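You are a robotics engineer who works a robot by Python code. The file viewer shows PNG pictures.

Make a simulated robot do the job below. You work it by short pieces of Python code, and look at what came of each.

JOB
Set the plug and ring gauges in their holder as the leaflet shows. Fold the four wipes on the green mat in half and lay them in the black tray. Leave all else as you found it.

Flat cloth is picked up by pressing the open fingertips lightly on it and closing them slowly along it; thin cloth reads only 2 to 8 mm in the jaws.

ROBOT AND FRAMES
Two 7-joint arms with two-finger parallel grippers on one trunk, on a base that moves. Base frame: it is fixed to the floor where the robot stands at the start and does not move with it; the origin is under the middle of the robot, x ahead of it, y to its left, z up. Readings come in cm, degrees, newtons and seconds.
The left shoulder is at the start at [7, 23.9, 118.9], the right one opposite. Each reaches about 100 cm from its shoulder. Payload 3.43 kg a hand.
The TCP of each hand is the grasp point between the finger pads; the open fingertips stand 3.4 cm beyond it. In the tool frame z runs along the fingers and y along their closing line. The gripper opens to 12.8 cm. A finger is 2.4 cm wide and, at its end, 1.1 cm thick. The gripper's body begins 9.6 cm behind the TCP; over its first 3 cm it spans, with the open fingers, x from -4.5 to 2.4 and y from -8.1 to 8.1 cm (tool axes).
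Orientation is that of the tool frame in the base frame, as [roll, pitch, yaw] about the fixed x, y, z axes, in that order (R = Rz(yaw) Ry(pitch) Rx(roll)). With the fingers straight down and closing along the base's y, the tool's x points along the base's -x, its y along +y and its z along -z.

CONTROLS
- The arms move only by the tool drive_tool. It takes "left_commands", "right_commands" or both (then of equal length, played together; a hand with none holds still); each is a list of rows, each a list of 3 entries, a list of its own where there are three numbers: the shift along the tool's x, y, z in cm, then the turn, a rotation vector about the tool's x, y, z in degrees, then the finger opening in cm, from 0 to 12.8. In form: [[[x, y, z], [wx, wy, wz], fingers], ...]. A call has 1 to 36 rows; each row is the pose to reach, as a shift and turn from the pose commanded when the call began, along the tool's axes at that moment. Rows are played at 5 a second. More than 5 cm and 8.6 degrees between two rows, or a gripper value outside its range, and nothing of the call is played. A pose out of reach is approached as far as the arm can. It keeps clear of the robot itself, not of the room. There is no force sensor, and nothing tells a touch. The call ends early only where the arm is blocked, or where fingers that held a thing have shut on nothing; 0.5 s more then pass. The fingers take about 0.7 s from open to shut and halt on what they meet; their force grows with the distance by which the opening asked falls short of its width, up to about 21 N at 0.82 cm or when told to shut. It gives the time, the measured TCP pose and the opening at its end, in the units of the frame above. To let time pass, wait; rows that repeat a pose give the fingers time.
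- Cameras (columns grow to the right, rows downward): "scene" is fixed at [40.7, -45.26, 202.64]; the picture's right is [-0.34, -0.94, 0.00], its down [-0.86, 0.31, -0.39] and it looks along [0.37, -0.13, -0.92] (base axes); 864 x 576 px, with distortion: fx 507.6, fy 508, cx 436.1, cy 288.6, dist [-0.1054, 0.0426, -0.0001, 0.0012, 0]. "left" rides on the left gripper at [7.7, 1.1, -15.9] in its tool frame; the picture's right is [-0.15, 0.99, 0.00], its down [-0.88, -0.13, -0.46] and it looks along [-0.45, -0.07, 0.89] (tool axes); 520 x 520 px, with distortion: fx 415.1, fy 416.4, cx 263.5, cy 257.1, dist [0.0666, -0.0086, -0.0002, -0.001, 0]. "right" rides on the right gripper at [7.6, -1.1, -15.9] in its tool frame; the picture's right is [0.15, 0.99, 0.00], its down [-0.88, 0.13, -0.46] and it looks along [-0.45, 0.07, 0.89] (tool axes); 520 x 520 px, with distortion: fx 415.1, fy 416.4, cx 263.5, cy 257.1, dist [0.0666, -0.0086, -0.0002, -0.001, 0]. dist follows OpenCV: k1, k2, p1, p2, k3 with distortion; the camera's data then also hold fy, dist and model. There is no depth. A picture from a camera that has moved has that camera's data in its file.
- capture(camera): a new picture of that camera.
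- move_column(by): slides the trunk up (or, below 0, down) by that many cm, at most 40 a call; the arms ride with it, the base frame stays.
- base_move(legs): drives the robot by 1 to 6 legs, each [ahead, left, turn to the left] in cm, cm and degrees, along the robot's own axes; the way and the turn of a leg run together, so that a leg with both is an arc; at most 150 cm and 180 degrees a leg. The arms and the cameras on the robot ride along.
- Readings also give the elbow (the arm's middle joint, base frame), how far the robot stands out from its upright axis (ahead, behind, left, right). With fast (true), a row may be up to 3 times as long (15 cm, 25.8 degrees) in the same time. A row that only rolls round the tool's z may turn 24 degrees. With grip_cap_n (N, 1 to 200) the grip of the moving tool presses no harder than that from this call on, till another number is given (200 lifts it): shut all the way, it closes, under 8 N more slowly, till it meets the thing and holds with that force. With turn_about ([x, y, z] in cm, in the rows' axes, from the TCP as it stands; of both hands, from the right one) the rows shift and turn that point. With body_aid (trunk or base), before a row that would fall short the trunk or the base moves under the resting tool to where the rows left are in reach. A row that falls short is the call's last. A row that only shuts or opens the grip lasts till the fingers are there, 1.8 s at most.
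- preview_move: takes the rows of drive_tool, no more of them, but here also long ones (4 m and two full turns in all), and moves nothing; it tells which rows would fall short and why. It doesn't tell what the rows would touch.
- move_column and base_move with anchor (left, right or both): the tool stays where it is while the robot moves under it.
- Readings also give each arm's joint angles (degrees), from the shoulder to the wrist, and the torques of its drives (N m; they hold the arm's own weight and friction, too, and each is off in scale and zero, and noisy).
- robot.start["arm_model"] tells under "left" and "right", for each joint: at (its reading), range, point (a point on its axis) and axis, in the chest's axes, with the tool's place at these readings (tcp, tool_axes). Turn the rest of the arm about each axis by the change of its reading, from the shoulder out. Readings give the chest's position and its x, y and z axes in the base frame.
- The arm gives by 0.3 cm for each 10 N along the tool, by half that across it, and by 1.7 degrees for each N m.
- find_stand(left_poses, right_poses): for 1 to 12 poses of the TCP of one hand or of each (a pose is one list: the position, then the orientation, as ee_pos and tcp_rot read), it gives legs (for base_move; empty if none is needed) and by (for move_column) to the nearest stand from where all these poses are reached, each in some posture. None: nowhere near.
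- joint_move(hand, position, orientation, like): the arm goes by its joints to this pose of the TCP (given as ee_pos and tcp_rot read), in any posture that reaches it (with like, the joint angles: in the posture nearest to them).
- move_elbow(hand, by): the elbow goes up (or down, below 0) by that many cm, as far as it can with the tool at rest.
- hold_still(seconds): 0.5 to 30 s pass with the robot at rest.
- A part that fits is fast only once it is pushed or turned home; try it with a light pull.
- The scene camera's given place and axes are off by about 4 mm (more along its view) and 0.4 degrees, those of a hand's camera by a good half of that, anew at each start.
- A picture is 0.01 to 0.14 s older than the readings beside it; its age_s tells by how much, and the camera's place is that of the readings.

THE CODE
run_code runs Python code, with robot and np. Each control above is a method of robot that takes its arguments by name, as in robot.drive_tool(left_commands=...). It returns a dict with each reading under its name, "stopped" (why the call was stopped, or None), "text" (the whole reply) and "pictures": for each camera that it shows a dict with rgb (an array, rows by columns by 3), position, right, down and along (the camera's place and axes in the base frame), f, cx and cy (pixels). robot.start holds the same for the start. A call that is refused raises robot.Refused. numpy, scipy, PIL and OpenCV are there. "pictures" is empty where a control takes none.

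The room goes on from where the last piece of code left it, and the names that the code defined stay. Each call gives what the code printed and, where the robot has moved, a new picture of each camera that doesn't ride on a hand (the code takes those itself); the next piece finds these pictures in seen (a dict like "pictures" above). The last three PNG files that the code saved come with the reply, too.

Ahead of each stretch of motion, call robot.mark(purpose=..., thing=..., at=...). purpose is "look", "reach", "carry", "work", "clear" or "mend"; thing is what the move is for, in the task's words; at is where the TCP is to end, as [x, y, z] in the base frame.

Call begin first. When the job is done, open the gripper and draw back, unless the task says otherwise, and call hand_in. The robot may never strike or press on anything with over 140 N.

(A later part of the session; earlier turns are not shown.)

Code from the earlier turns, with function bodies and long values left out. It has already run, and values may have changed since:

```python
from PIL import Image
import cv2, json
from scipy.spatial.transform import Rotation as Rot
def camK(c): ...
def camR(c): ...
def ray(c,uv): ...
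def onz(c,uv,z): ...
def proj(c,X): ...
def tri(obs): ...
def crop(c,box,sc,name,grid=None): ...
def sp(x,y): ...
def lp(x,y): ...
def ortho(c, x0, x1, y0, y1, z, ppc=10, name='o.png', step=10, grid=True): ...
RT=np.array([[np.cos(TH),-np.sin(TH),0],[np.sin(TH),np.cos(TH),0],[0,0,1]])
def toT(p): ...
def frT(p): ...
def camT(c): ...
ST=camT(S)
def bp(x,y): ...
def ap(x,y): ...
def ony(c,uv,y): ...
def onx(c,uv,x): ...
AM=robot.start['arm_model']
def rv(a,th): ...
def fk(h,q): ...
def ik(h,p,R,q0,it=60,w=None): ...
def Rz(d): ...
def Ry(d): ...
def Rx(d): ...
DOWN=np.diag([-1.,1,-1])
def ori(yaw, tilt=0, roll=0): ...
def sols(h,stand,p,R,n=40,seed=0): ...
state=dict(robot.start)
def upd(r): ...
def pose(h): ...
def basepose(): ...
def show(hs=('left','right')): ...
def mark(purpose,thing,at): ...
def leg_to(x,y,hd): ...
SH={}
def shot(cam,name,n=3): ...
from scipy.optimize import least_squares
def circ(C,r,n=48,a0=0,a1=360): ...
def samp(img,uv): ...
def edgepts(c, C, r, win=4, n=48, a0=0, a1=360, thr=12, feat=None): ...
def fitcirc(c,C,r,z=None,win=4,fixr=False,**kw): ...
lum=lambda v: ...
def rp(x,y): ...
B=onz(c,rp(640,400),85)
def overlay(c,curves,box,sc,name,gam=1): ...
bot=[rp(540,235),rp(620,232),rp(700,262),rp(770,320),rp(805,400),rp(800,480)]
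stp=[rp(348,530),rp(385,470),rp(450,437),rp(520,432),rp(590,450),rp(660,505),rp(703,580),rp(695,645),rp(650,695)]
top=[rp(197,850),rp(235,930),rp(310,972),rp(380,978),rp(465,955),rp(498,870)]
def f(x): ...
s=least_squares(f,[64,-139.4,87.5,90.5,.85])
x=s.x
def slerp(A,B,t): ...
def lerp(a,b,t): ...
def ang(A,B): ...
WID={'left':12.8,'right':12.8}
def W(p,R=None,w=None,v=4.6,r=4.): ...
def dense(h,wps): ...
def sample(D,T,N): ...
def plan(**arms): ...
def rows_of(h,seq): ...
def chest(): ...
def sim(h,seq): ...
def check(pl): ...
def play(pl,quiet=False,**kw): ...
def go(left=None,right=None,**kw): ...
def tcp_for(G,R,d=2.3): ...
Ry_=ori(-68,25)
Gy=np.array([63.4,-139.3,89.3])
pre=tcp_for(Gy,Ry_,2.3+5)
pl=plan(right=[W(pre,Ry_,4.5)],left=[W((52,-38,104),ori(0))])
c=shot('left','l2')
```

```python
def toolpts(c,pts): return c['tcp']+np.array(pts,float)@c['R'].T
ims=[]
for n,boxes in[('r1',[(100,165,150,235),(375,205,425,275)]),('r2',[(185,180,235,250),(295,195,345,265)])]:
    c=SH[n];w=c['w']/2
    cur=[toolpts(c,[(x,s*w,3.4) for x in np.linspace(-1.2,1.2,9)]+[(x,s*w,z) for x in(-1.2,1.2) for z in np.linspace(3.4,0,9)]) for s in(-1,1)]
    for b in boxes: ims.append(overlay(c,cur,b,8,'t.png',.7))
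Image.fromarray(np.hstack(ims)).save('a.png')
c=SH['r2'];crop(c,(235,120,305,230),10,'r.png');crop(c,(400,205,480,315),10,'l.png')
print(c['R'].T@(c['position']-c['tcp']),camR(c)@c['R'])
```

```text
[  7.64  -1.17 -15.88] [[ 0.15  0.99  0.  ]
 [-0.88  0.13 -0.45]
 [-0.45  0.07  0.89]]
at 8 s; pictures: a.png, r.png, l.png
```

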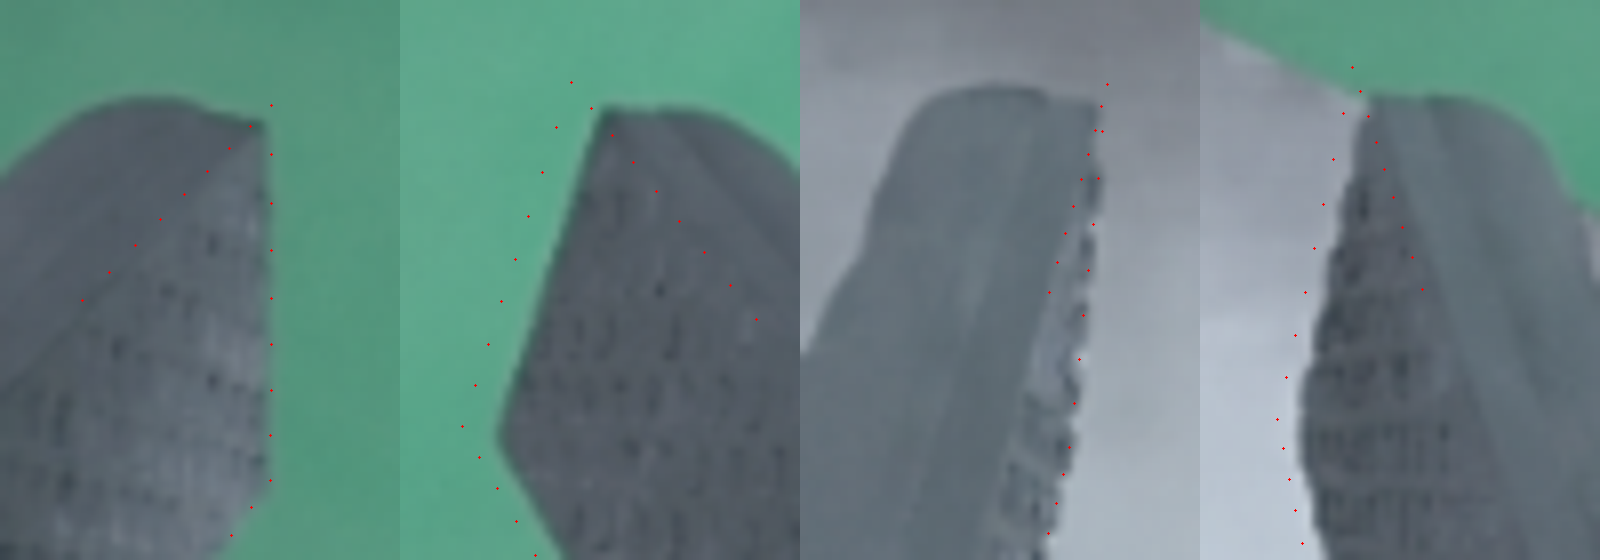

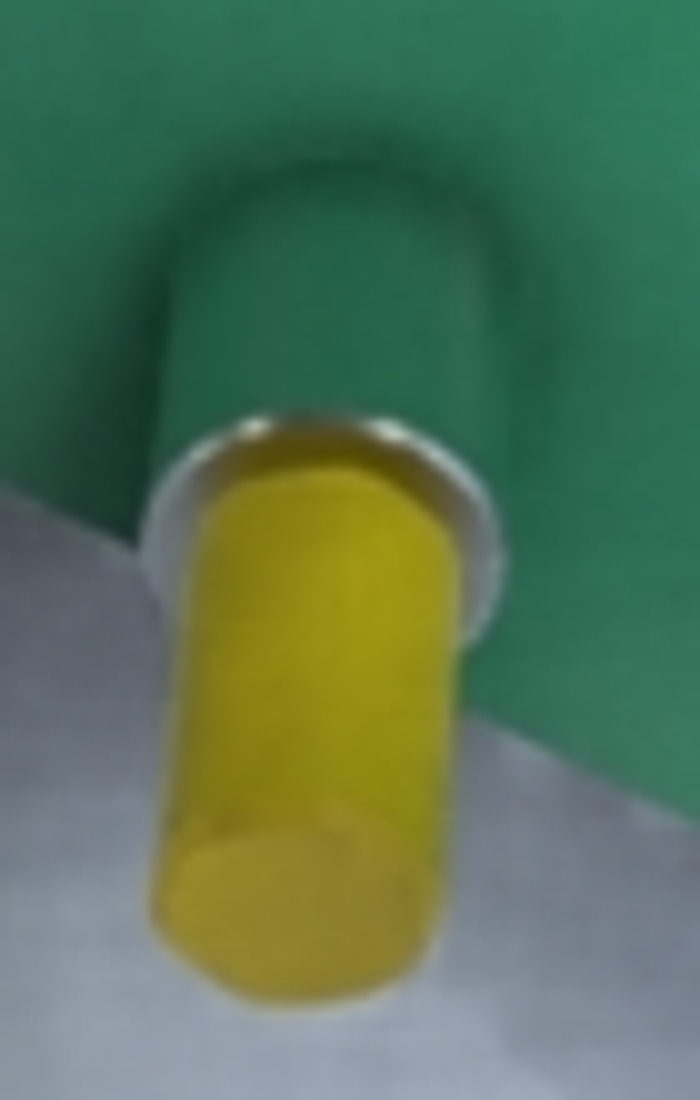

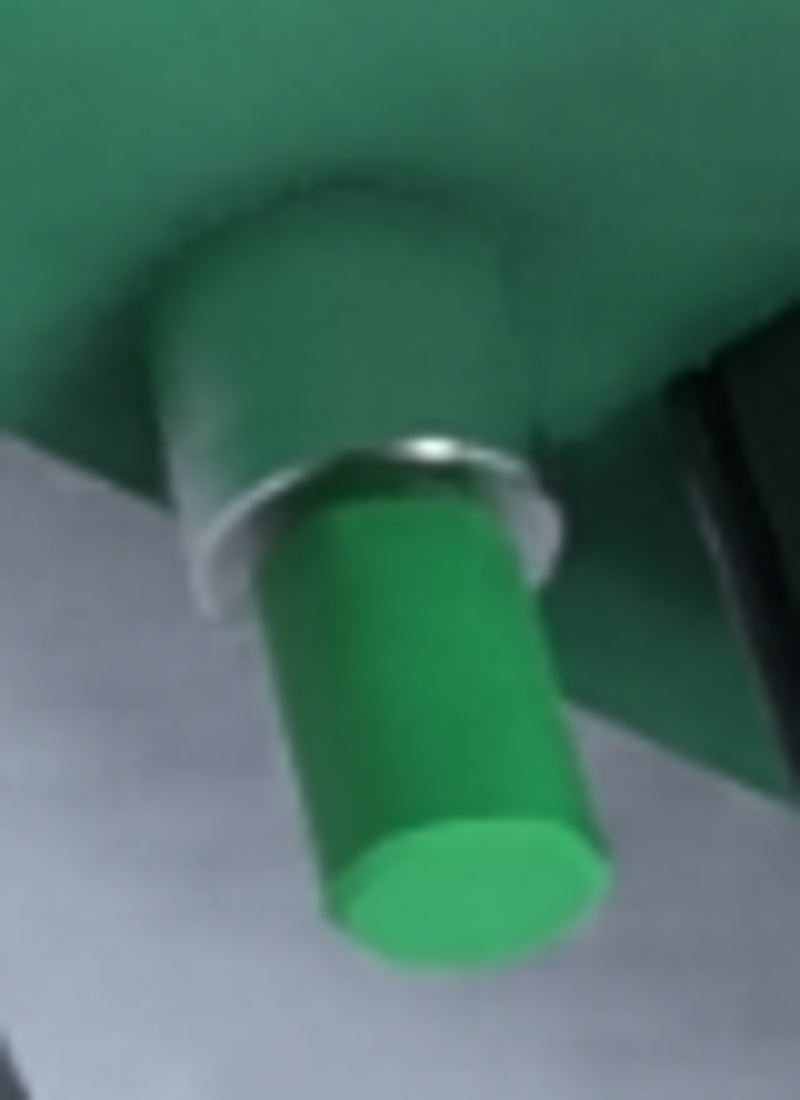

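```python
def cp(box,sc): return lambda x,y:(box[0]+x/sc-.5,box[1]+y/sc-.5)
q=cp((235,120),10)
stp2=[q(140,560),q(165,490),q(230,430),q(320,412),q(400,425),q(470,480),q(505,560),q(485,630)]
top2=[q(150,905),q(200,965),q(290,1010),q(380,985),q(440,915)]
bot2=[q(200,220),q(270,175),q(340,160),q(420,178),q(480,230)]
def f(x):
    r=[]
    for c,pts,z,rad,w in[(SH['r1'],stp,x[2],1.1,1),(SH['r1'],top,x[3],x[4],1),(SH['r2'],stp2,x[2],1.1,1),(SH['r2'],top2,x[3],x[4],1),(SH['r2'],bot2,x[5],1.05,1)]:
        r+=[w*(np.linalg.norm(onz(c,p,z)[:2]-x[:2])-rad) for p in pts]
    return r
s=least_squares(f,[63.4,-139.3,87.5,90.5,.85,85]);print(s.x,s.fun)
q=cp((400,205),10)
gs=[q(195,590),q(225,520),q(300,465),q(400,438),q(490,445),q(550,485),q(565,540),q(550,580)]
gt=[q(325,905),q(380,962),q(460,970),q(550,940),q(608,880)]
gb=[q(160,300),q(220,225),q(340,182),q(440,205)]
def f(x):
    r=[];c=SH['r2']
    for pts,z,rad,w in[(gs,x[2],1.25,1),(gt,x[3],x[4],1),(gb,s.x[5],1.2,1)]:
        r+=[w*(np.linalg.norm(onz(c,p,z)[:2]-x[:2])-rad) for p in pts]
    return r
s2=least_squares(f,[78,-139.5,87.5,90.5,.85]);print(s2.x,s2.fun)
for z in (86.4,86.6,86.8,87):
    print(z,fitcirc(SH['r2'],(58.1,-131,z),2.25,feat=lambda v:-v[:,0],fixr=True,a0=200,a1=380),fitcirc(SH['r1'],(58.1,-131,z),2.25,feat=lambda v:-v[:,0]))
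```

```text
[  63.22 -139.17   87.82   90.72    0.83   85.43] [-0.03 -0.01  0.02  0.04  0.06  0.03  0.03 -0.   -0.05 -0.02  0.01  0.01 -0.01  0.03  0.02  0.01 -0.06 -0.05 -0.04 -0.02 -0.04 -0.    0.03 -0.02
 -0.06  0.06 -0.01 -0.01  0.03 -0.01  0.01  0.   -0.02]
[  77.52 -139.28   87.87   90.83    0.88] [ 0.01 -0.05 -0.    0.04  0.02 -0.04 -0.03  0.03  0.02  0.02  0.04 -0.05 -0.03 -0.08 -0.02  0.06 -0.02]
86.4 None (array([  58.25, -130.98,   86.4 ]), np.float64(2.2862882119445107), 48, 0.0051363691075005935)
86.6 (array([  58.15, -131.13,   86.6 ]), 2.25, 37, 0.004375307718809118) (array([  58.15, -130.98,   86.6 ]), np.float64(2.2700808479880665), 48, 0.00510873128369993)
86.8 (array([  58.11, -131.04,   86.8 ]), 2.25, 37, 0.002508611738595956) (array([  58.06, -130.97,   86.8 ]), np.float64(2.2538738936724263), 48, 0.005078178873172412)
87 (array([  58.07, -130.95,   87.  ]), 2.25, 37, 0.00441341913194071) (array([  57.96, -130.96,   87.  ]), np.float64(2.2376664170988705), 48, 0.005047062801411206)
at 8 s; pictures: none, as the robot has not moved
```

```python
def grip(h,w=0,**kw):
    r=upd(robot.drive_tool(**{h+'_commands':[[[0,0,0],[0,0,0],w]]},**kw));WID[h]=w;print(h,'width',state[h+'_gripper_width']);return r
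Gy=np.array([63.22,-139.17,89.6]);t=tcp_for(Gy,Ry_)
mark('reach','yellow plug gauge',t)
go(right=[W(t,Ry_,3.6,v=2.5)])
grip('right')
c=shot('right','r3');overlay(c,[circ((63.22,-139.17,85.4),1.1),circ((63.22,-139.17,87.82),1.1),circ((63.22,-139.17,90.72),.85)],(190,130,350,330),6,'r.png');show(['right'])
```

```text
right [  62.87 -138.34   91.65] yaw,tilt,roll [-68.3  24.7  -0.1] w 3.71 elbow [  29.41 -133.46  129.3 ] q [-36.5, 110.3, 10.0, 99.5, 74.7, -60.3, 97.3]
chest [ 10.69 -69.72 118.81] 0.3588693095939266 t 9.3
right width 1.62
right [  62.84 -138.3    91.65] yaw,tilt,roll [-68.2  25.2  -0.2] w 1.62 elbow [  29.51 -133.46  129.3 ] q [-36.4, 110.3, 9.8, 99.9, 73.9, -60.5, 98.0]
chest [ 10.69 -69.73 118.81] 0.3588693095939266 t 9.9
at 10 s; pictures: scene, r.png
```

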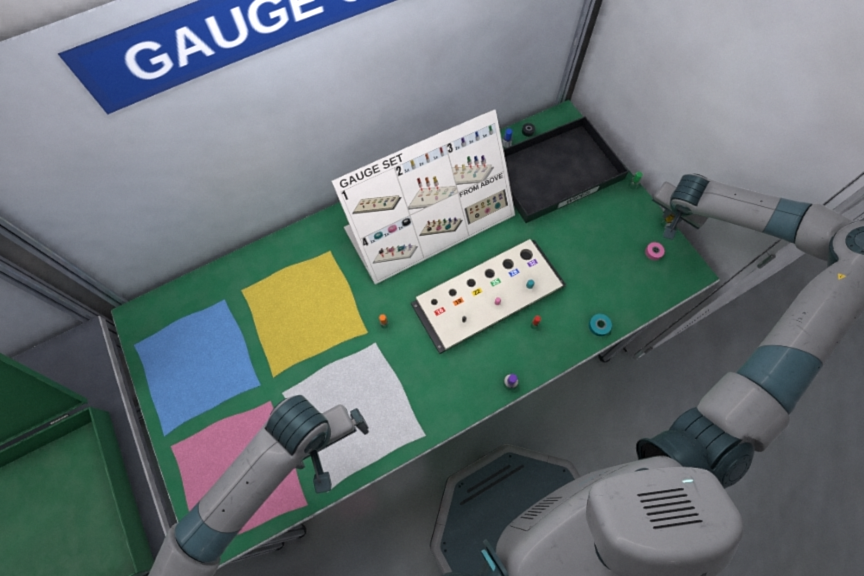

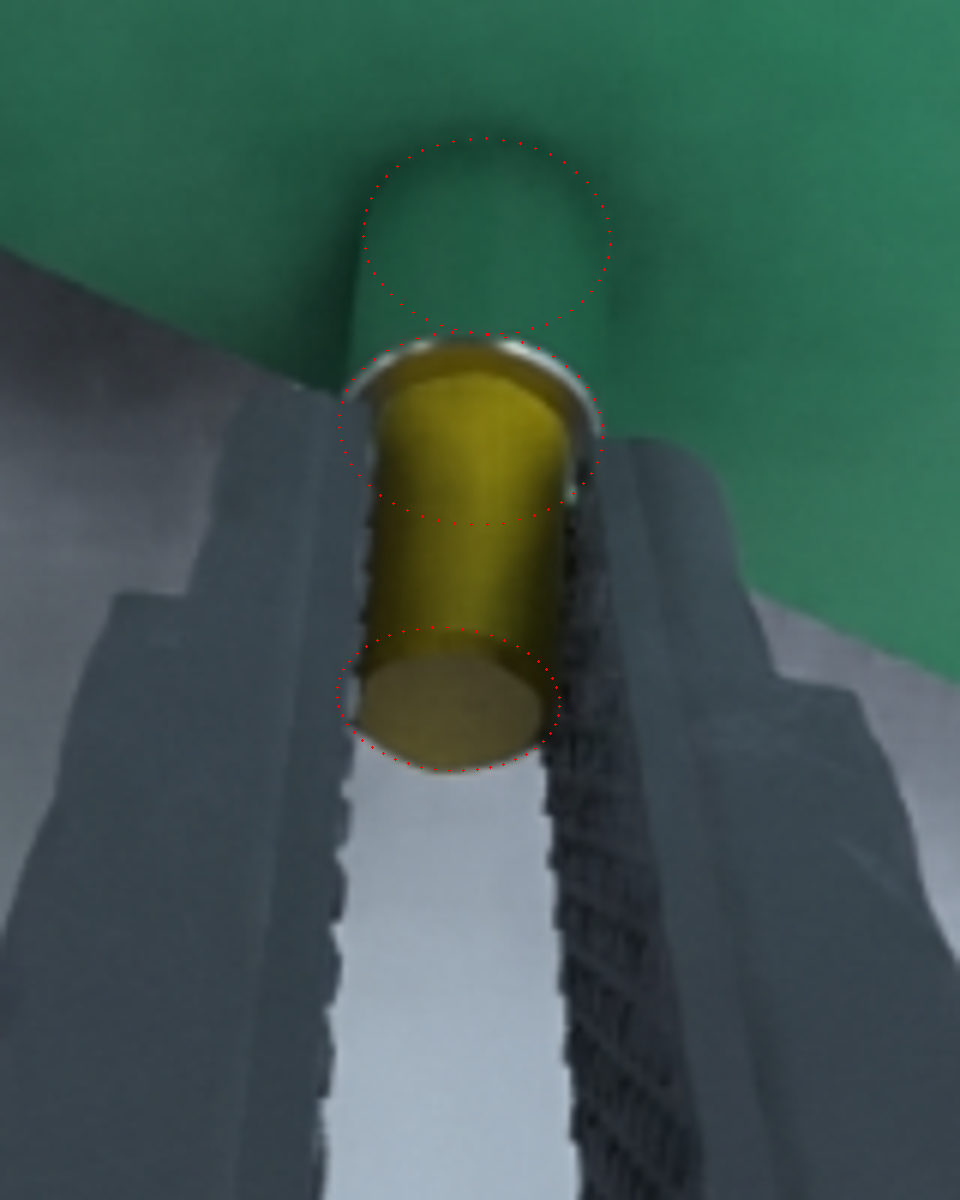

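```python
MAT=85.25
def hold(h,xy,z=MAT):
    p,R=pose(h);return dict(b=R.T@(np.array([xy[0],xy[1],z])-p),R=R)
def place_pose(H,B,yaw):
    y0=Rot.from_matrix(H['R']@DOWN).as_euler('ZYX',degrees=True)[0];R=Rz(yaw-y0)@H['R'];return np.array(B,float)-R@H['b'],R
H=hold('right',(63.22,-139.17));print(H['b'])
p0,R0=pose('right')
t,Rp=place_pose(H,(73.4,-83.5,89.3),-20)
pl=plan(right=[W(p0+[0,1,7.5],R0,r=4),W(t+[0,-2,3.5],Rp,r=3),W(t,Rp,v=2)])
if check(pl):
    mark('carry','yellow plug gauge',t);play(pl)
    c=shot('right','r4');crop(c,(0,0,520,400),2.6,'r.png')
```

```text
[1.86 0.05 6.2 ]
right rows 17 ikerr 9.98 q [-64. 145.  59. 116.  73. -70. 113.] elbow end [  51. -115.  133.] min [  28. -133.  130.] max [  51. -115.  141.] wrist [ 64. -87. 121.]
right hand would fall short: row 15, 16, 17 (row 15: joint 1, 2 at its end (1 is at the shoulder); short by 3.5 cm and 2.0 degrees; another posture of the arm reaches the last pose; with body_aid the robot looks for a place from which the rows are in reach)
at 10 s; pictures: scene
```

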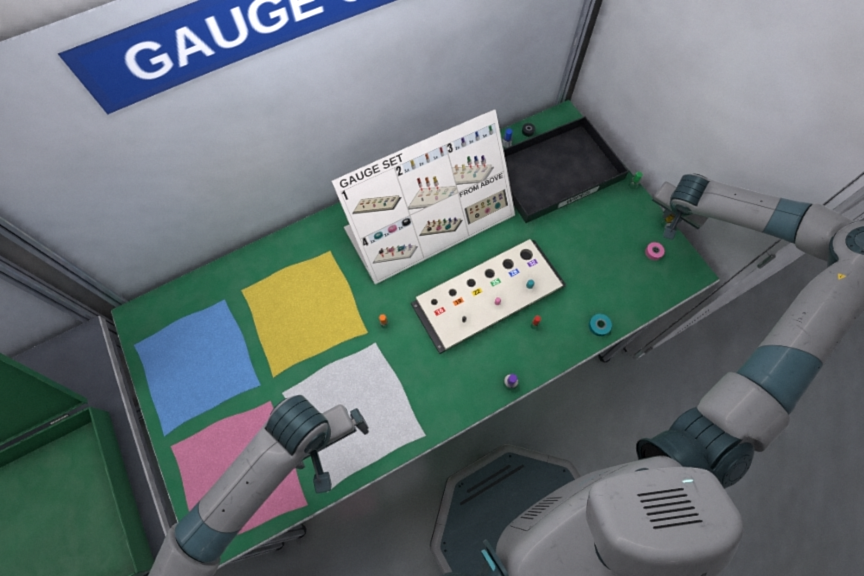

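```python
def csols(h,p,R,n=60,seed=0):
    c,Rb=chest();rg=np.array(AM[h]['range']);rng=np.random.default_rng(seed);out=[]
    for i in range(n):
        q,e=ik(h,Rb.T@(np.array(p)-c),Rb.T@R,rng.uniform(rg[:,0],rg[:,1])*.8)
        if e<.1: out.append(q)
    return out
def jpath(h,qa,qb,n=11):
    c,Rb=chest();o=[]
    for t in np.linspace(0,1,n):
        p,R,pts,ax=fk(h,qa+(qb-qa)*t);o.append((Rb@p+c,Rb@R,Rb@pts[3]+c,Rb@pts[5]+c))
    return o
c_,Rb=chest()
A=np.array([58,-126,103.]);RA=ori(-50,25)
q=np.array(state['right_joint angles'])
for a,b,w in plan(right=[W(p0+[0,1,7.5],R0,r=4),W(A,RA)])['right']: q,e=ik('right',Rb.T@(a-c_),Rb.T@b,q)
qa=q;print(qa)
Bp=t+[0,0,9]
for qb in sorted([q for q in csols('right',Bp,Rp,80) if q[5]<0 and q[1]<90 and q[2]<0],key=lambda q:q[0]):
    o=jpath('right',qa,qb);Pp=np.array([x[0] for x in o]);E=np.array([x[2] for x in o])
    d=(Bp-A)/np.linalg.norm(Bp-A);dev=np.linalg.norm(np.cross(Pp-A,d),axis=1).max()
    print(qb.round(0),'dev %.0f'%dev,Pp.min(0),Pp.max(0),'elb',E[-1].round(0),E.min(0).round(0),'maxtilt',max(ang(x[1],RA) for x in o).round(0))
```

```text
[ -7.08 107.77   2.5  123.61  76.6  -75.11  90.42]
[  83.   29.  -69.  113.   64. -113.   94.] dev 12 [  56.67 -127.06   91.05] [ 72.5  -83.19 104.7 ] elb [  56. -111.  115.] [  21. -136.  105.] maxtilt 30.0
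[  83.   29.  -69.  113.   64. -113.   94.] dev 12 [  56.67 -127.06   91.05] [ 72.5  -83.19 104.7 ] elb [  56. -111.  115.] [  21. -136.  105.] maxtilt 30.0
[  83.   29.  -69.  113.   64. -113.   94.] dev 12 [  56.67 -127.06   91.05] [ 72.5  -83.19 104.7 ] elb [  56. -111.  115.] [  21. -136.  105.] maxtilt 30.0
[  83.   29.  -69.  113.   64. -113.   94.] dev 12 [  56.67 -127.06   91.05] [ 72.5  -83.19 104.7 ] elb [  56. -111.  115.] [  21. -136.  105.] maxtilt 30.0
[  83.   29.  -69.  113.   64. -113.   94.] dev 12 [  56.67 -127.06   91.05] [ 72.5  -83.19 104.7 ] elb [  56. -111.  115.] [  21. -136.  105.] maxtilt 30.0
[  83.   29.  -69.  113.   64. -113.   94.] dev 12 [  56.67 -127.06   91.05] [ 72.5  -83.19 104.7 ] elb [  56. -111.  115.] [  21. -136.  105.] maxtilt 30.0
[  83.   29.  -69.  113.   64. -113.   94.] dev 12 [  56.67 -127.06   91.05] [ 72.5  -83.19 104.7 ] elb [  56. -111.  115.] [  21. -136.  105.] maxtilt 30.0
[  83.   29.  -69.  113.   64. -113.   94.] dev 12 [  56.67 -127.06   91.05] [ 72.5  -83.19 104.7 ] elb [  56. -111.  115.] [  21. -136.  105.] maxtilt 30.0
[  86.   30.  -73.  113.   67. -109.   96.] dev 12 [  56.68 -126.99   91.12] [ 72.5  -83.2  104.71] elb [  56. -112.  117.] [  21. -136.  106.] maxtilt 30.0
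[  88.   30.  -75.  113.   68. -108.   97.] dev 12 [  56.69 -126.96   91.14] [ 72.5 -83.2 104.7] elb [  56. -112.  118.] [  21. -136.  106.] maxtilt 30.0
[  89.   30.  -78.  113.   69. -106.   97.] dev 12 [  56.7  -126.92   91.17] [ 72.5 -83.2 104.7] elb [  56. -112.  119.] [  21. -136.  106.] maxtilt 30.0
[  93.   31.  -82.  113.   71. -102.   99.] dev 12 [  56.7  -126.84   91.21] [ 72.5 -83.2 104.7] elb [  56. -112.  121.] [  21. -136.  107.] maxtilt 30.0
[ 96.  31. -87. 113.  73. -99. 100.] dev 12 [  56.69 -126.76   91.23] [ 72.5 -83.2 104.7] elb [  56. -113.  123.] [  21. -136.  108.] maxtilt 30.0
[106.  31. -99. 113.  78. -89. 103.] dev 12 [  56.7  -126.5    91.24] [ 72.5 -83.2 104.7] elb [  55. -112.  129.] [  20. -136.  109.] maxtilt 30.0
[ 114.   29. -110.  113.   82.  -80.  104.] dev 13 [  56.73 -126.22   91.1 ] [ 72.5 -83.2 104.7] elb [  54. -111.  134.] [  20. -136.  110.] maxtilt 34.0
[ 117.   28. -114.  113.   83.  -77.  105.] dev 13 [  56.74 -126.1    90.97] [ 72.5 -83.2 104.7] elb [  53. -111.  135.] [  20. -136.  110.] maxtilt 36.0
at 10 s; pictures: none, as the robot has not moved
```

```python
def follow(h,seq,q=None):
    c,Rb=chest();q=np.array(state[h+'_joint angles']) if q is None else q;bad=0
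    for a,b,w in seq: q,e=ik(h,Rb.T@(a-c),Rb.T@b,q);bad=max(bad,e)
    return q,bad
for A in [(56,-126,99),(54,-122,100),(52,-118,100)]:
    A=np.array(A,float);RA=ori(-40,25)
    qa,bad=follow('right',plan(right=[W(p0+[0,1,7.5],R0,r=4),W(A,RA)])['right']);print('A',A,qa.round(0),bad)
    for Bp in [(60,-110,102),(62,-104,104),(66,-96,106),(70,-88,108),(70,-88,112)]:
        Bp=np.array(Bp,float)
        for q0 in([80,50,-70,120,65,-105,95],[105,50,-100,120,75,-90,100]):
            qb,e=ik('right',Rb.T@(Bp-c_),Rb.T@Rp,q0)
            o=jpath('right',qa,qb);Pp=np.array([x[0] for x in o]);E=np.array([x[2] for x in o])
            print('   ',Bp,qb.round(0),'e%.1f'%e,'min',Pp.min(0).round(0),'elb',E[-1].round(0))
```

```text
A [  56. -126.   99.] [  8. 104. -16. 127.  71. -70.  82.] 0.019223267157548882
    [  60. -110.  102.] [ 77.  75. -66. 136.  71. -96.  78.] e0.0 min [  55. -126.   97.] elb [  32. -134.  117.]
    [  60. -110.  102.] [ 108.   76. -101.  136.   72.  -87.   81.] e0.0 min [  55. -126.   96.] elb [  31. -134.  122.]
    [  62. -104.  104.] [  81.   64.  -66.  135.   72. -103.   85.] e0.0 min [  55. -126.   96.] elb [  39. -130.  117.]
    [  62. -104.  104.] [ 109.   65. -100.  135.   75.  -89.   89.] e0.0 min [  55. -126.   95.] elb [  38. -131.  125.]
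    [ 66. -96. 106.] [  85.   49.  -68.  128.   73. -109.   92.] e0.0 min [  56. -126.   95.] elb [  48. -124.  117.]
    [ 66. -96. 106.] [108.  51. -98. 128.  78. -91.  97.] e0.0 min [  56. -126.   94.] elb [  46. -124.  128.]
    [ 70. -88. 108.] [  88.   36.  -69.  119.   72. -112.   95.] e0.0 min [  56. -126.   93.] elb [  54. -116.  119.]
    [ 70. -88. 108.] [108.  38. -96. 119.  80. -92. 100.] e0.0 min [  56. -126.   93.] elb [  52. -117.  130.]
    [ 70. -88. 112.] [  93.   36.  -69.  117.   76. -113.   94.] e0.0 min [  56. -126.   95.] elb [  54. -116.  122.]
    [ 70. -88. 112.] [112.  38. -94. 117.  85. -94.  98.] e0.0 min [  56. -126.   94.] elb [  51. -117.  132.]
A [  54. -122.  100.] [  6. 104. -12. 135.  71. -74.  89.] 0.015446027558728093
    [  60. -110.  102.] [ 77.  75. -66. 136.  71. -96.  78.] e0.0 min [  54. -122.   98.] elb [  32. -134.  117.]
    [  60. -110.  102.] [ 108.   76. -101.  136.   72.  -87.   81.] e0.0 min [  53. -122.   97.] elb [  31. -134.  122.]
    [  62. -104.  104.] [  81.   64.  -66.  135.   72. -103.   85.] e0.0 min [  54. -122.   97.] elb [  39. -130.  117.]
    [  62. -104.  104.] [ 109.   65. -100.  135.   75.  -89.   89.] e0.0 min [  53. -122.   96.] elb [  38. -131.  125.]
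    [ 66. -96. 106.] [  85.   49.  -68.  128.   73. -109.   92.] e0.0 min [  54. -122.   96.] elb [  48. -124.  117.]
    [ 66. -96. 106.] [108.  51. -98. 128.  78. -91.  97.] e0.0 min [  54. -122.   95.] elb [  46. -124.  128.]
    [ 70. -88. 108.] [  88.   36.  -69.  119.   72. -112.   95.] e0.0 min [  54. -122.   95.] elb [  54. -116.  119.]
    [ 70. -88. 108.] [108.  38. -96. 119.  80. -92. 100.] e0.0 min [  54. -122.   94.] elb [  52. -117.  130.]
    [ 70. -88. 112.] [  93.   36.  -69.  117.   76. -113.   94.] e0.0 min [  54. -122.   96.] elb [  54. -116.  122.]
    [ 70. -88. 112.] [112.  38. -94. 117.  85. -94.  98.] e0.0 min [  54. -122.   95.] elb [  51. -117.  132.]
A [  52. -118.  100.] [ -1. 105.  -4. 141.  70. -77.  97.] 0.01790641264904263
    [  60. -110.  102.] [ 77.  75. -66. 136.  71. -96.  78.] e0.0 min [  52. -119.   98.] elb [  32. -134.  117.]
    [  60. -110.  102.] [ 108.   76. -101.  136.   72.  -87.   81.] e0.0 min [  51. -119.   97.] elb [  31. -134.  122.]
    [  62. -104.  104.] [  81.   64.  -66.  135.   72. -103.   85.] e0.0 min [  52. -119.   98.] elb [  39. -130.  117.]
    [  62. -104.  104.] [ 109.   65. -100.  135.   75.  -89.   89.] e0.0 min [  52. -118.   97.] elb [  38. -131.  125.]
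    [ 66. -96. 106.] [  85.   49.  -68.  128.   73. -109.   92.] e0.0 min [  52. -119.   96.] elb [  48. -124.  117.]
    [ 66. -96. 106.] [108.  51. -98. 128.  78. -91.  97.] e0.0 min [  52. -118.   95.] elb [  46. -124.  128.]
    [ 70. -88. 108.] [  88.   36.  -69.  119.   72. -112.   95.] e0.0 min [  52. -119.   95.] elb [  54. -116.  119.]
    [ 70. -88. 108.] [108.  38. -96. 119.  80. -92. 100.] e0.0 min [  52. -118.   94.] elb [  52. -117.  130.]
    [ 70. -88. 112.] [  93.   36.  -69.  117.   76. -113.   94.] e0.0 min [  52. -119.   96.] elb [  54. -116.  122.]
    [ 70. -88. 112.] [112.  38. -94. 117.  85. -94.  98.] e0.0 min [  52. -118.   96.] elb [  51. -117.  132.]
at 10 s; pictures: none, as the robot has not moved
```

```python
def jmove(h,p,R,like):
    r=upd(robot.joint_move(hand=h,position=[float(v) for v in frT(p)],orientation=[float(v) for v in Rot.from_matrix(RT@R).as_euler('xyz',degrees=True)],like=[float(v) for v in like]));show([h]);return r
A=np.array([56,-125,100.3]);RA=ori(-40,25);Bp=np.array([66,-96,105.])
qb,e=ik('right',Rb.T@(Bp-c_),Rb.T@Rp,[100,50,-88,128,76,-97,95]);print(qb,e)
mark('carry','yellow plug gauge',t)
go(right=[W(p0+[0,1,7.5],R0,r=4),W(A,RA)])
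jmove('right',Bp,Rp,qb)
c=shot('right','r4');crop(c,(0,0,520,400),2.6,'r.png');
```

```text
[ 99.4   51.43 -88.24 128.71  75.26 -96.66  95.85] 0.0169094077810426
right [  55.99 -124.95  100.29] yaw,tilt,roll [-40.1  24.8   0.1] w 1.62 elbow [  19.67 -134.87  130.4 ] q [6.1, 106.3, -13.3, 129.1, 72.8, -69.8, 83.7]
chest [ 10.64 -69.72 118.8 ] 0.3588693095939266 t 11.8
right [ 65.97 -95.95 105.05] yaw,tilt,roll [-20.1  25.1  -0.3] w 1.62 elbow [  46.67 -124.72  123.7 ] q [99.0, 51.3, -87.2, 129.4, 75.5, -97.7, 96.6]
chest [ 10.75 -69.61 118.9 ] 0.3588693095939266 t 17.4
at 17 s; pictures: scene, r.png
```

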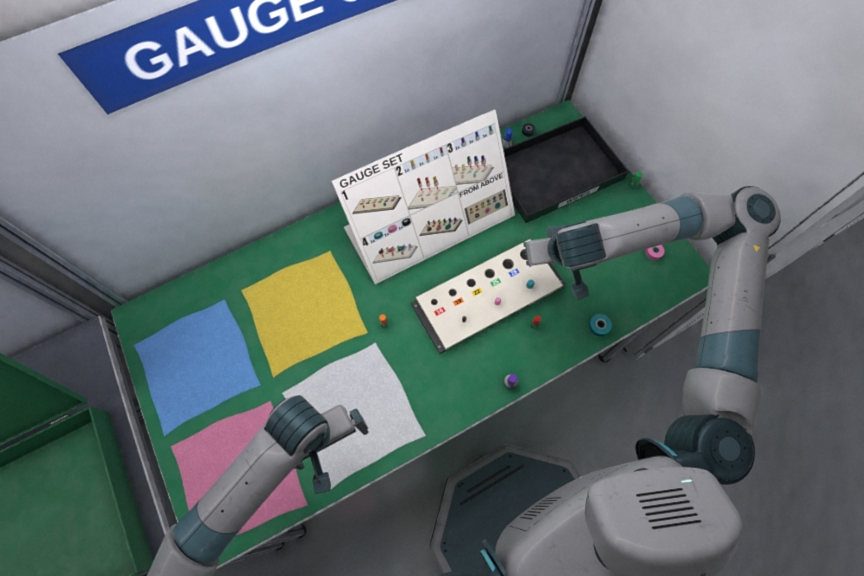

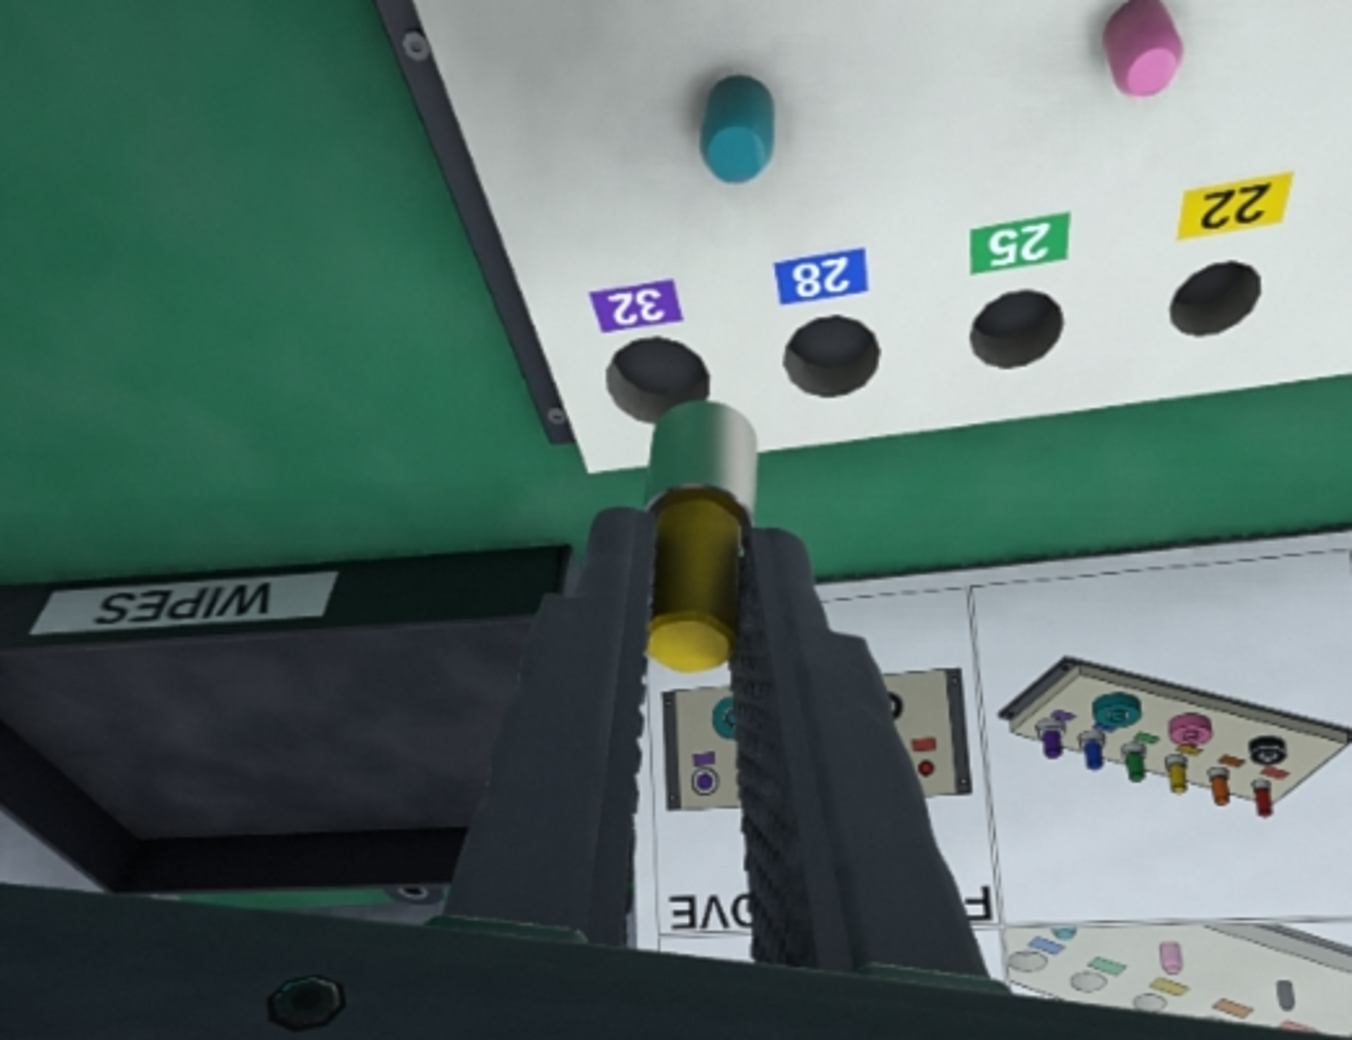

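```python
DIA=[1.6,1.9,2.2,2.5,2.8,3.2]
HZ=87.3
c=SH['r4'];HO={0:np.array([73.35,-72.87,HZ]),1:np.array([73.35,-78.15,HZ])}
for i,uv in zip([2,3,4,5],[(1215,298),(1016,328),(832,355),(658,378)]):
    f=fitcirc(c,onz(c,np.array(uv)/2.6-.5,HZ),DIA[i]/2+.07,feat=lum);print(i,f);HO[i]=f[0]
t,Rp=place_pose(H,HO[2]+[0,0,2],-20)
pl=plan(right=[W(t+[0,-1,3.5],Rp,r=3),W(t,Rp,v=2)])
if check(pl):
    mark('carry','yellow plug gauge',t);play(pl)
    c=shot('right','r5');crop(c,(0,0,520,400),2.6,'r.png')
    for i in range(6): print(i,fitcirc(c,HO[i],DIA[i]/2+.07,feat=lum))
```

```text
2 (array([ 73.6 , -83.27,  87.3 ]), np.float64(1.1768822312650213), 48, 0.009168206855220129)
3 (array([ 73.57, -88.71,  87.3 ]), np.float64(1.330412622112699), 48, 0.007838395272188325)
4 (array([ 73.54, -94.23,  87.3 ]), np.float64(1.4804955051200532), 48, 0.008906113956343775)
5 (array([ 73.5 , -99.83,  87.3 ]), np.float64(1.6853296529603776), 38, 0.010448230347301024)
right rows 7 ikerr 0.02 q [ 90.  31. -93. 114.  64. -93. 103.] elbow end [  56. -112.  119.] min [  47. -124.  119.] max [  56. -112.  123.] wrist [ 63. -79. 117.]
every row is in reach
right [ 72.68 -82.92  95.62] yaw,tilt,roll [-19.8  25.4  -0.2] w 1.62 elbow [  55.95 -112.61  118.7 ] q [90.1, 31.1, -92.8, 114.7, 64.1, -93.7, 103.6]
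chest [ 10.8  -69.55 118.76] 0.3588693095939266 t 19.3
0 (array([ 73.61, -72.68,  87.3 ]), np.float64(0.8808893683060007), 48, 0.006602677293242598)
1 (array([ 73.58, -77.98,  87.3 ]), np.float64(1.0330869727923515), 48, 0.007265877847159041)
2 (array([ 73.55, -83.35,  87.3 ]), np.float64(1.1912887065170463), 36, 0.00714077682324521)
3 (array([ 73.52, -88.79,  87.3 ]), np.float64(1.3353052296557424), 48, 0.006174040025967775)
4 (array([ 73.49, -94.32,  87.3 ]), np.float64(1.489118906956053), 48, 0.006787575835224269)
5 (array([ 73.47, -99.92,  87.3 ]), np.float64(1.6864194059176245), 29, 0.013894083510255006)
at 19 s; pictures: scene, r.png
```

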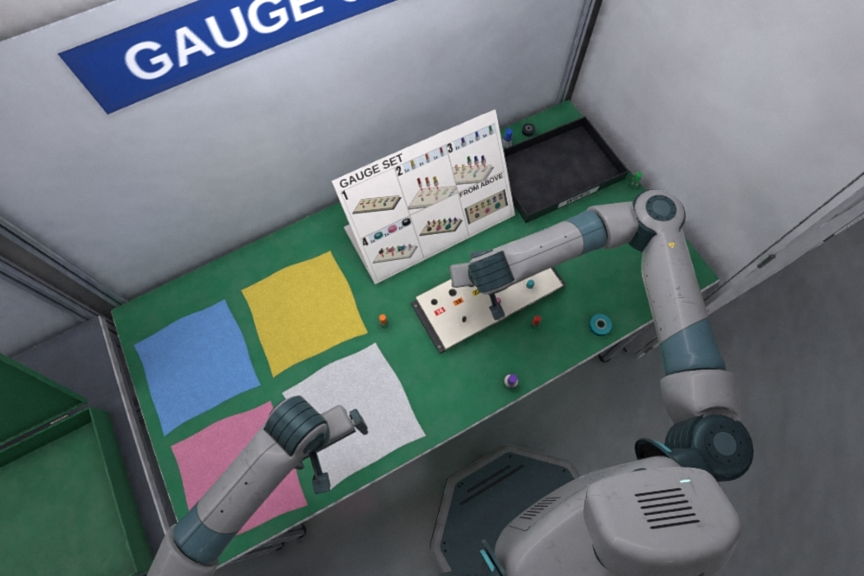

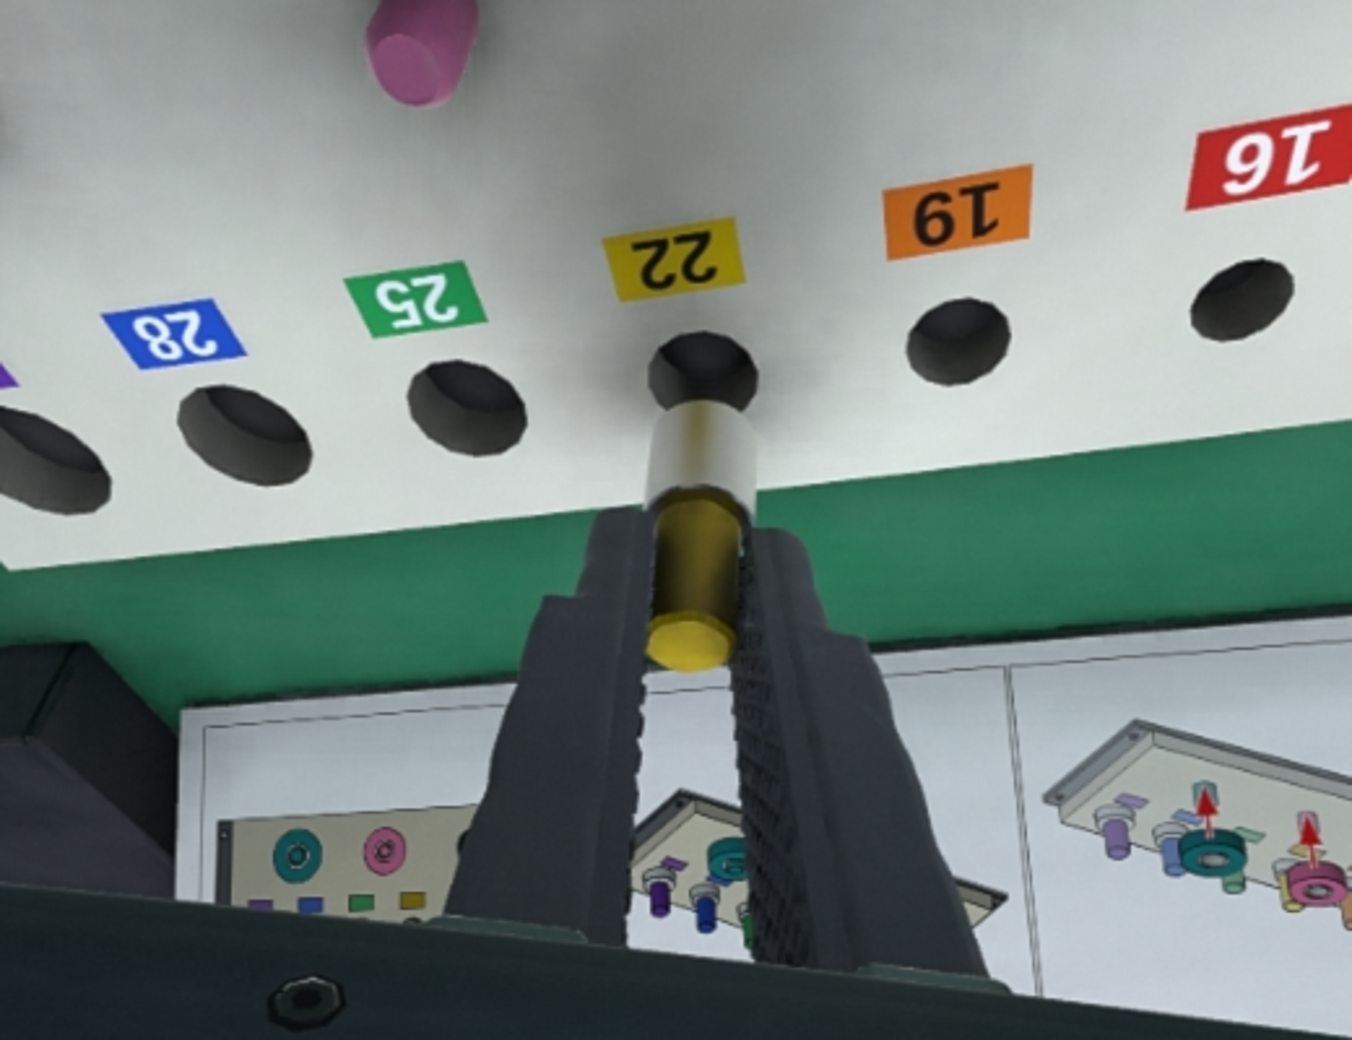

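```python
def plugcurves(c,H,d,zs=(0.15,2.57),top=5.47,rh=.82):
    A=c['R']@H['R'].T;B=c['tcp']+c['R']@H['b']
    return [B+circ((0,0,z),r)@A.T for z,r in[(zs[0],d/2),(zs[1],d/2),(top,rh)]],B
c=SH['r5'];cur,B=plugcurves(c,H,2.2);print(B)
a=overlay(c,cur,(235,120,305,265),8,'t.png');c=SH['r4'];b=overlay(c,plugcurves(c,H,2.2)[0],(235,120,305,265),8,'t.png')
Image.fromarray(np.hstack([a,b])).save('r.png')
for n in('r3','r4','r5'):
    c=SH[n];print(c['R'].T@(c['position']-c['tcp']))
```

```text
[ 73.6  -83.23  89.22]
[  7.62  -1.19 -15.88]
[  7.67  -1.2  -15.91]
[  7.68  -1.21 -15.9 ]
at 19 s; pictures: t.png, r.png
```

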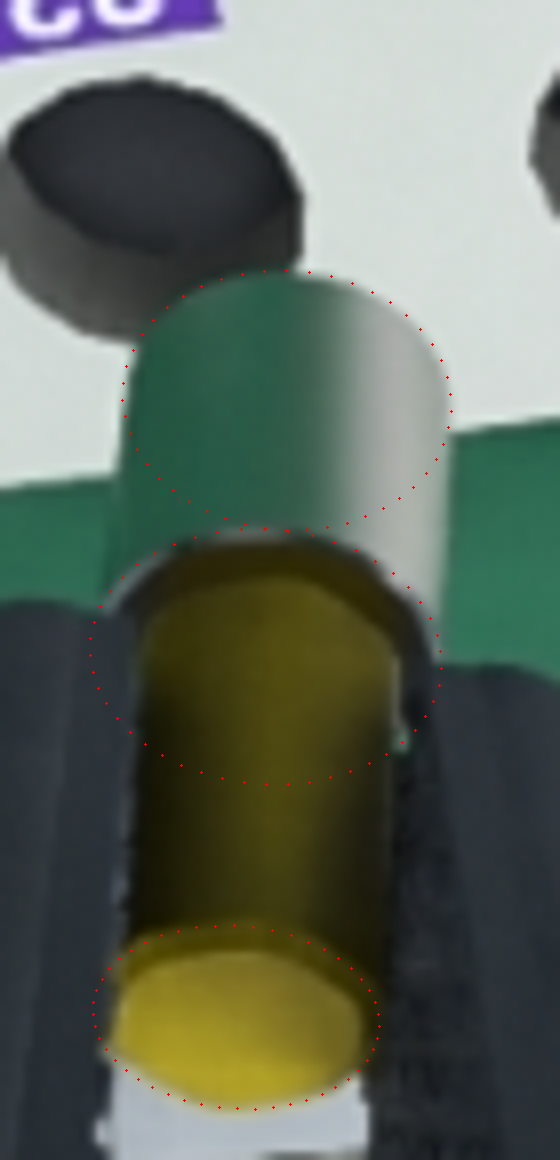

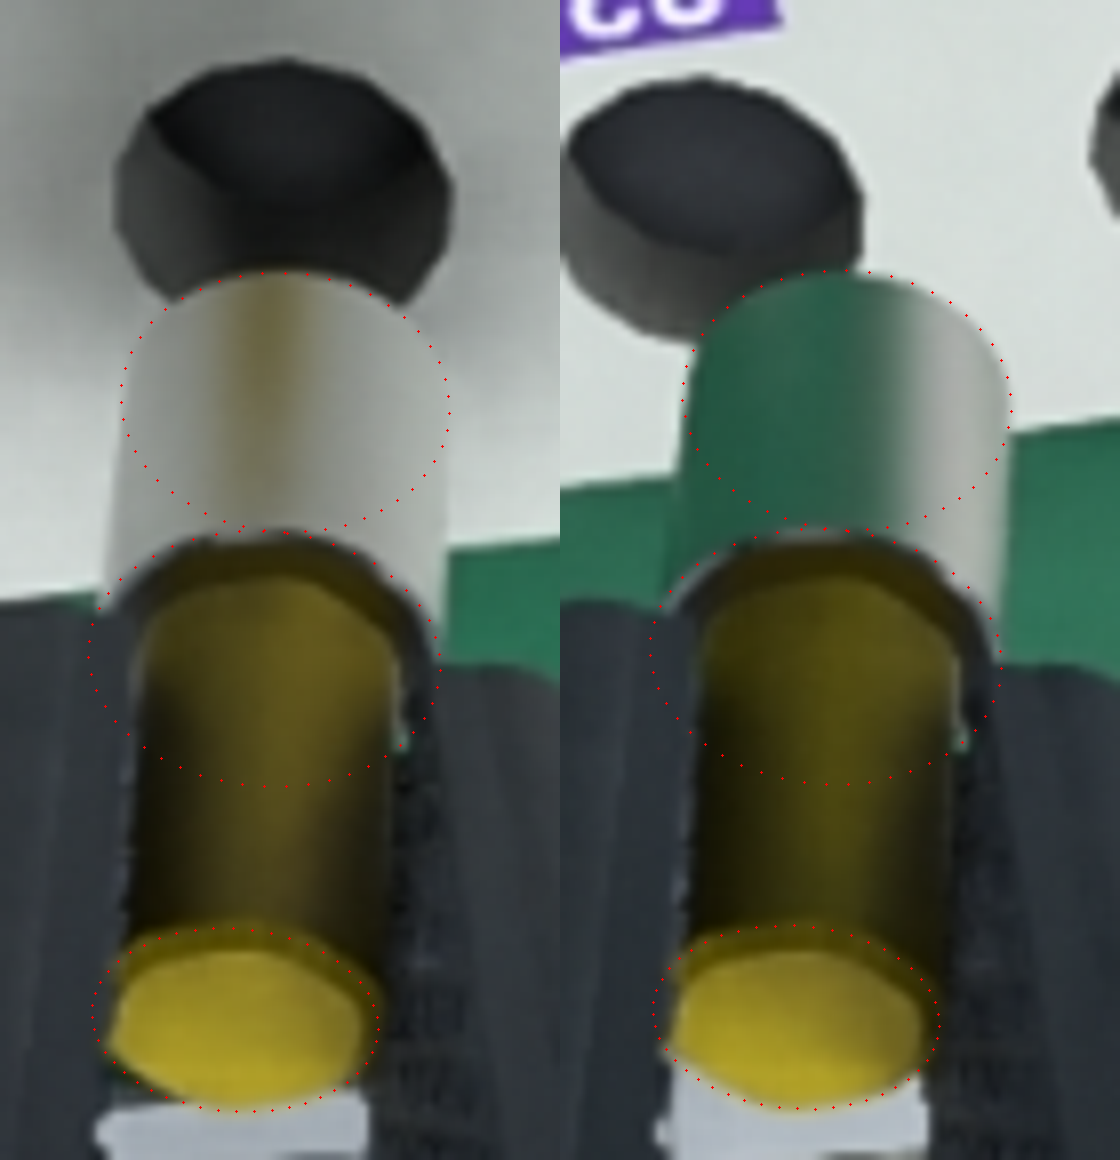

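```python
for i,v in enumerate([(73.61,-72.68),(73.58,-77.98),(73.55,-83.35),(73.52,-88.79),(73.49,-94.32),(73.47,-99.92)]): HO[i]=np.array([*v,HZ])
p,R=pose('right')
t1=HO[2]+[0,0,.7]-R@H['b'];t2=HO[2]+[0,0,-.6]-R@H['b']
mark('carry','yellow plug gauge',t2-[0,0,1.1])
go(right=[W(t1,R,v=1,r=.3),W(t2,R,v=.6)])
c=shot('right','r6');cur,B=plugcurves(c,H,2.2);print(B,fitcirc(c,HO[1],1.03,feat=lum),fitcirc(c,HO[3],1.33,feat=lum))
overlay(c,cur+[circ(HO[2],1.18)],(215,120,325,265),8,'r.png');
```

```text
right [ 72.56 -83.04  93.98] yaw,tilt,roll [-19.9  26.2  -0.1] w 1.62 elbow [  55.95 -112.61  117.9 ] q [88.9, 31.1, -94.5, 114.9, 61.6, -92.5, 104.7]
chest [ 10.58 -69.52 118.87] 0.35321445209500335 t 20.4
[ 73.57 -83.37  87.6 ] (array([ 73.61, -77.99,  87.3 ]), np.float64(1.0358270251407853), 48, 0.005205259721645095) (array([ 73.56, -88.83,  87.3 ]), np.float64(1.3416628640008188), 48, 0.005857228316882623)
at 20 s; pictures: scene, r.png
```

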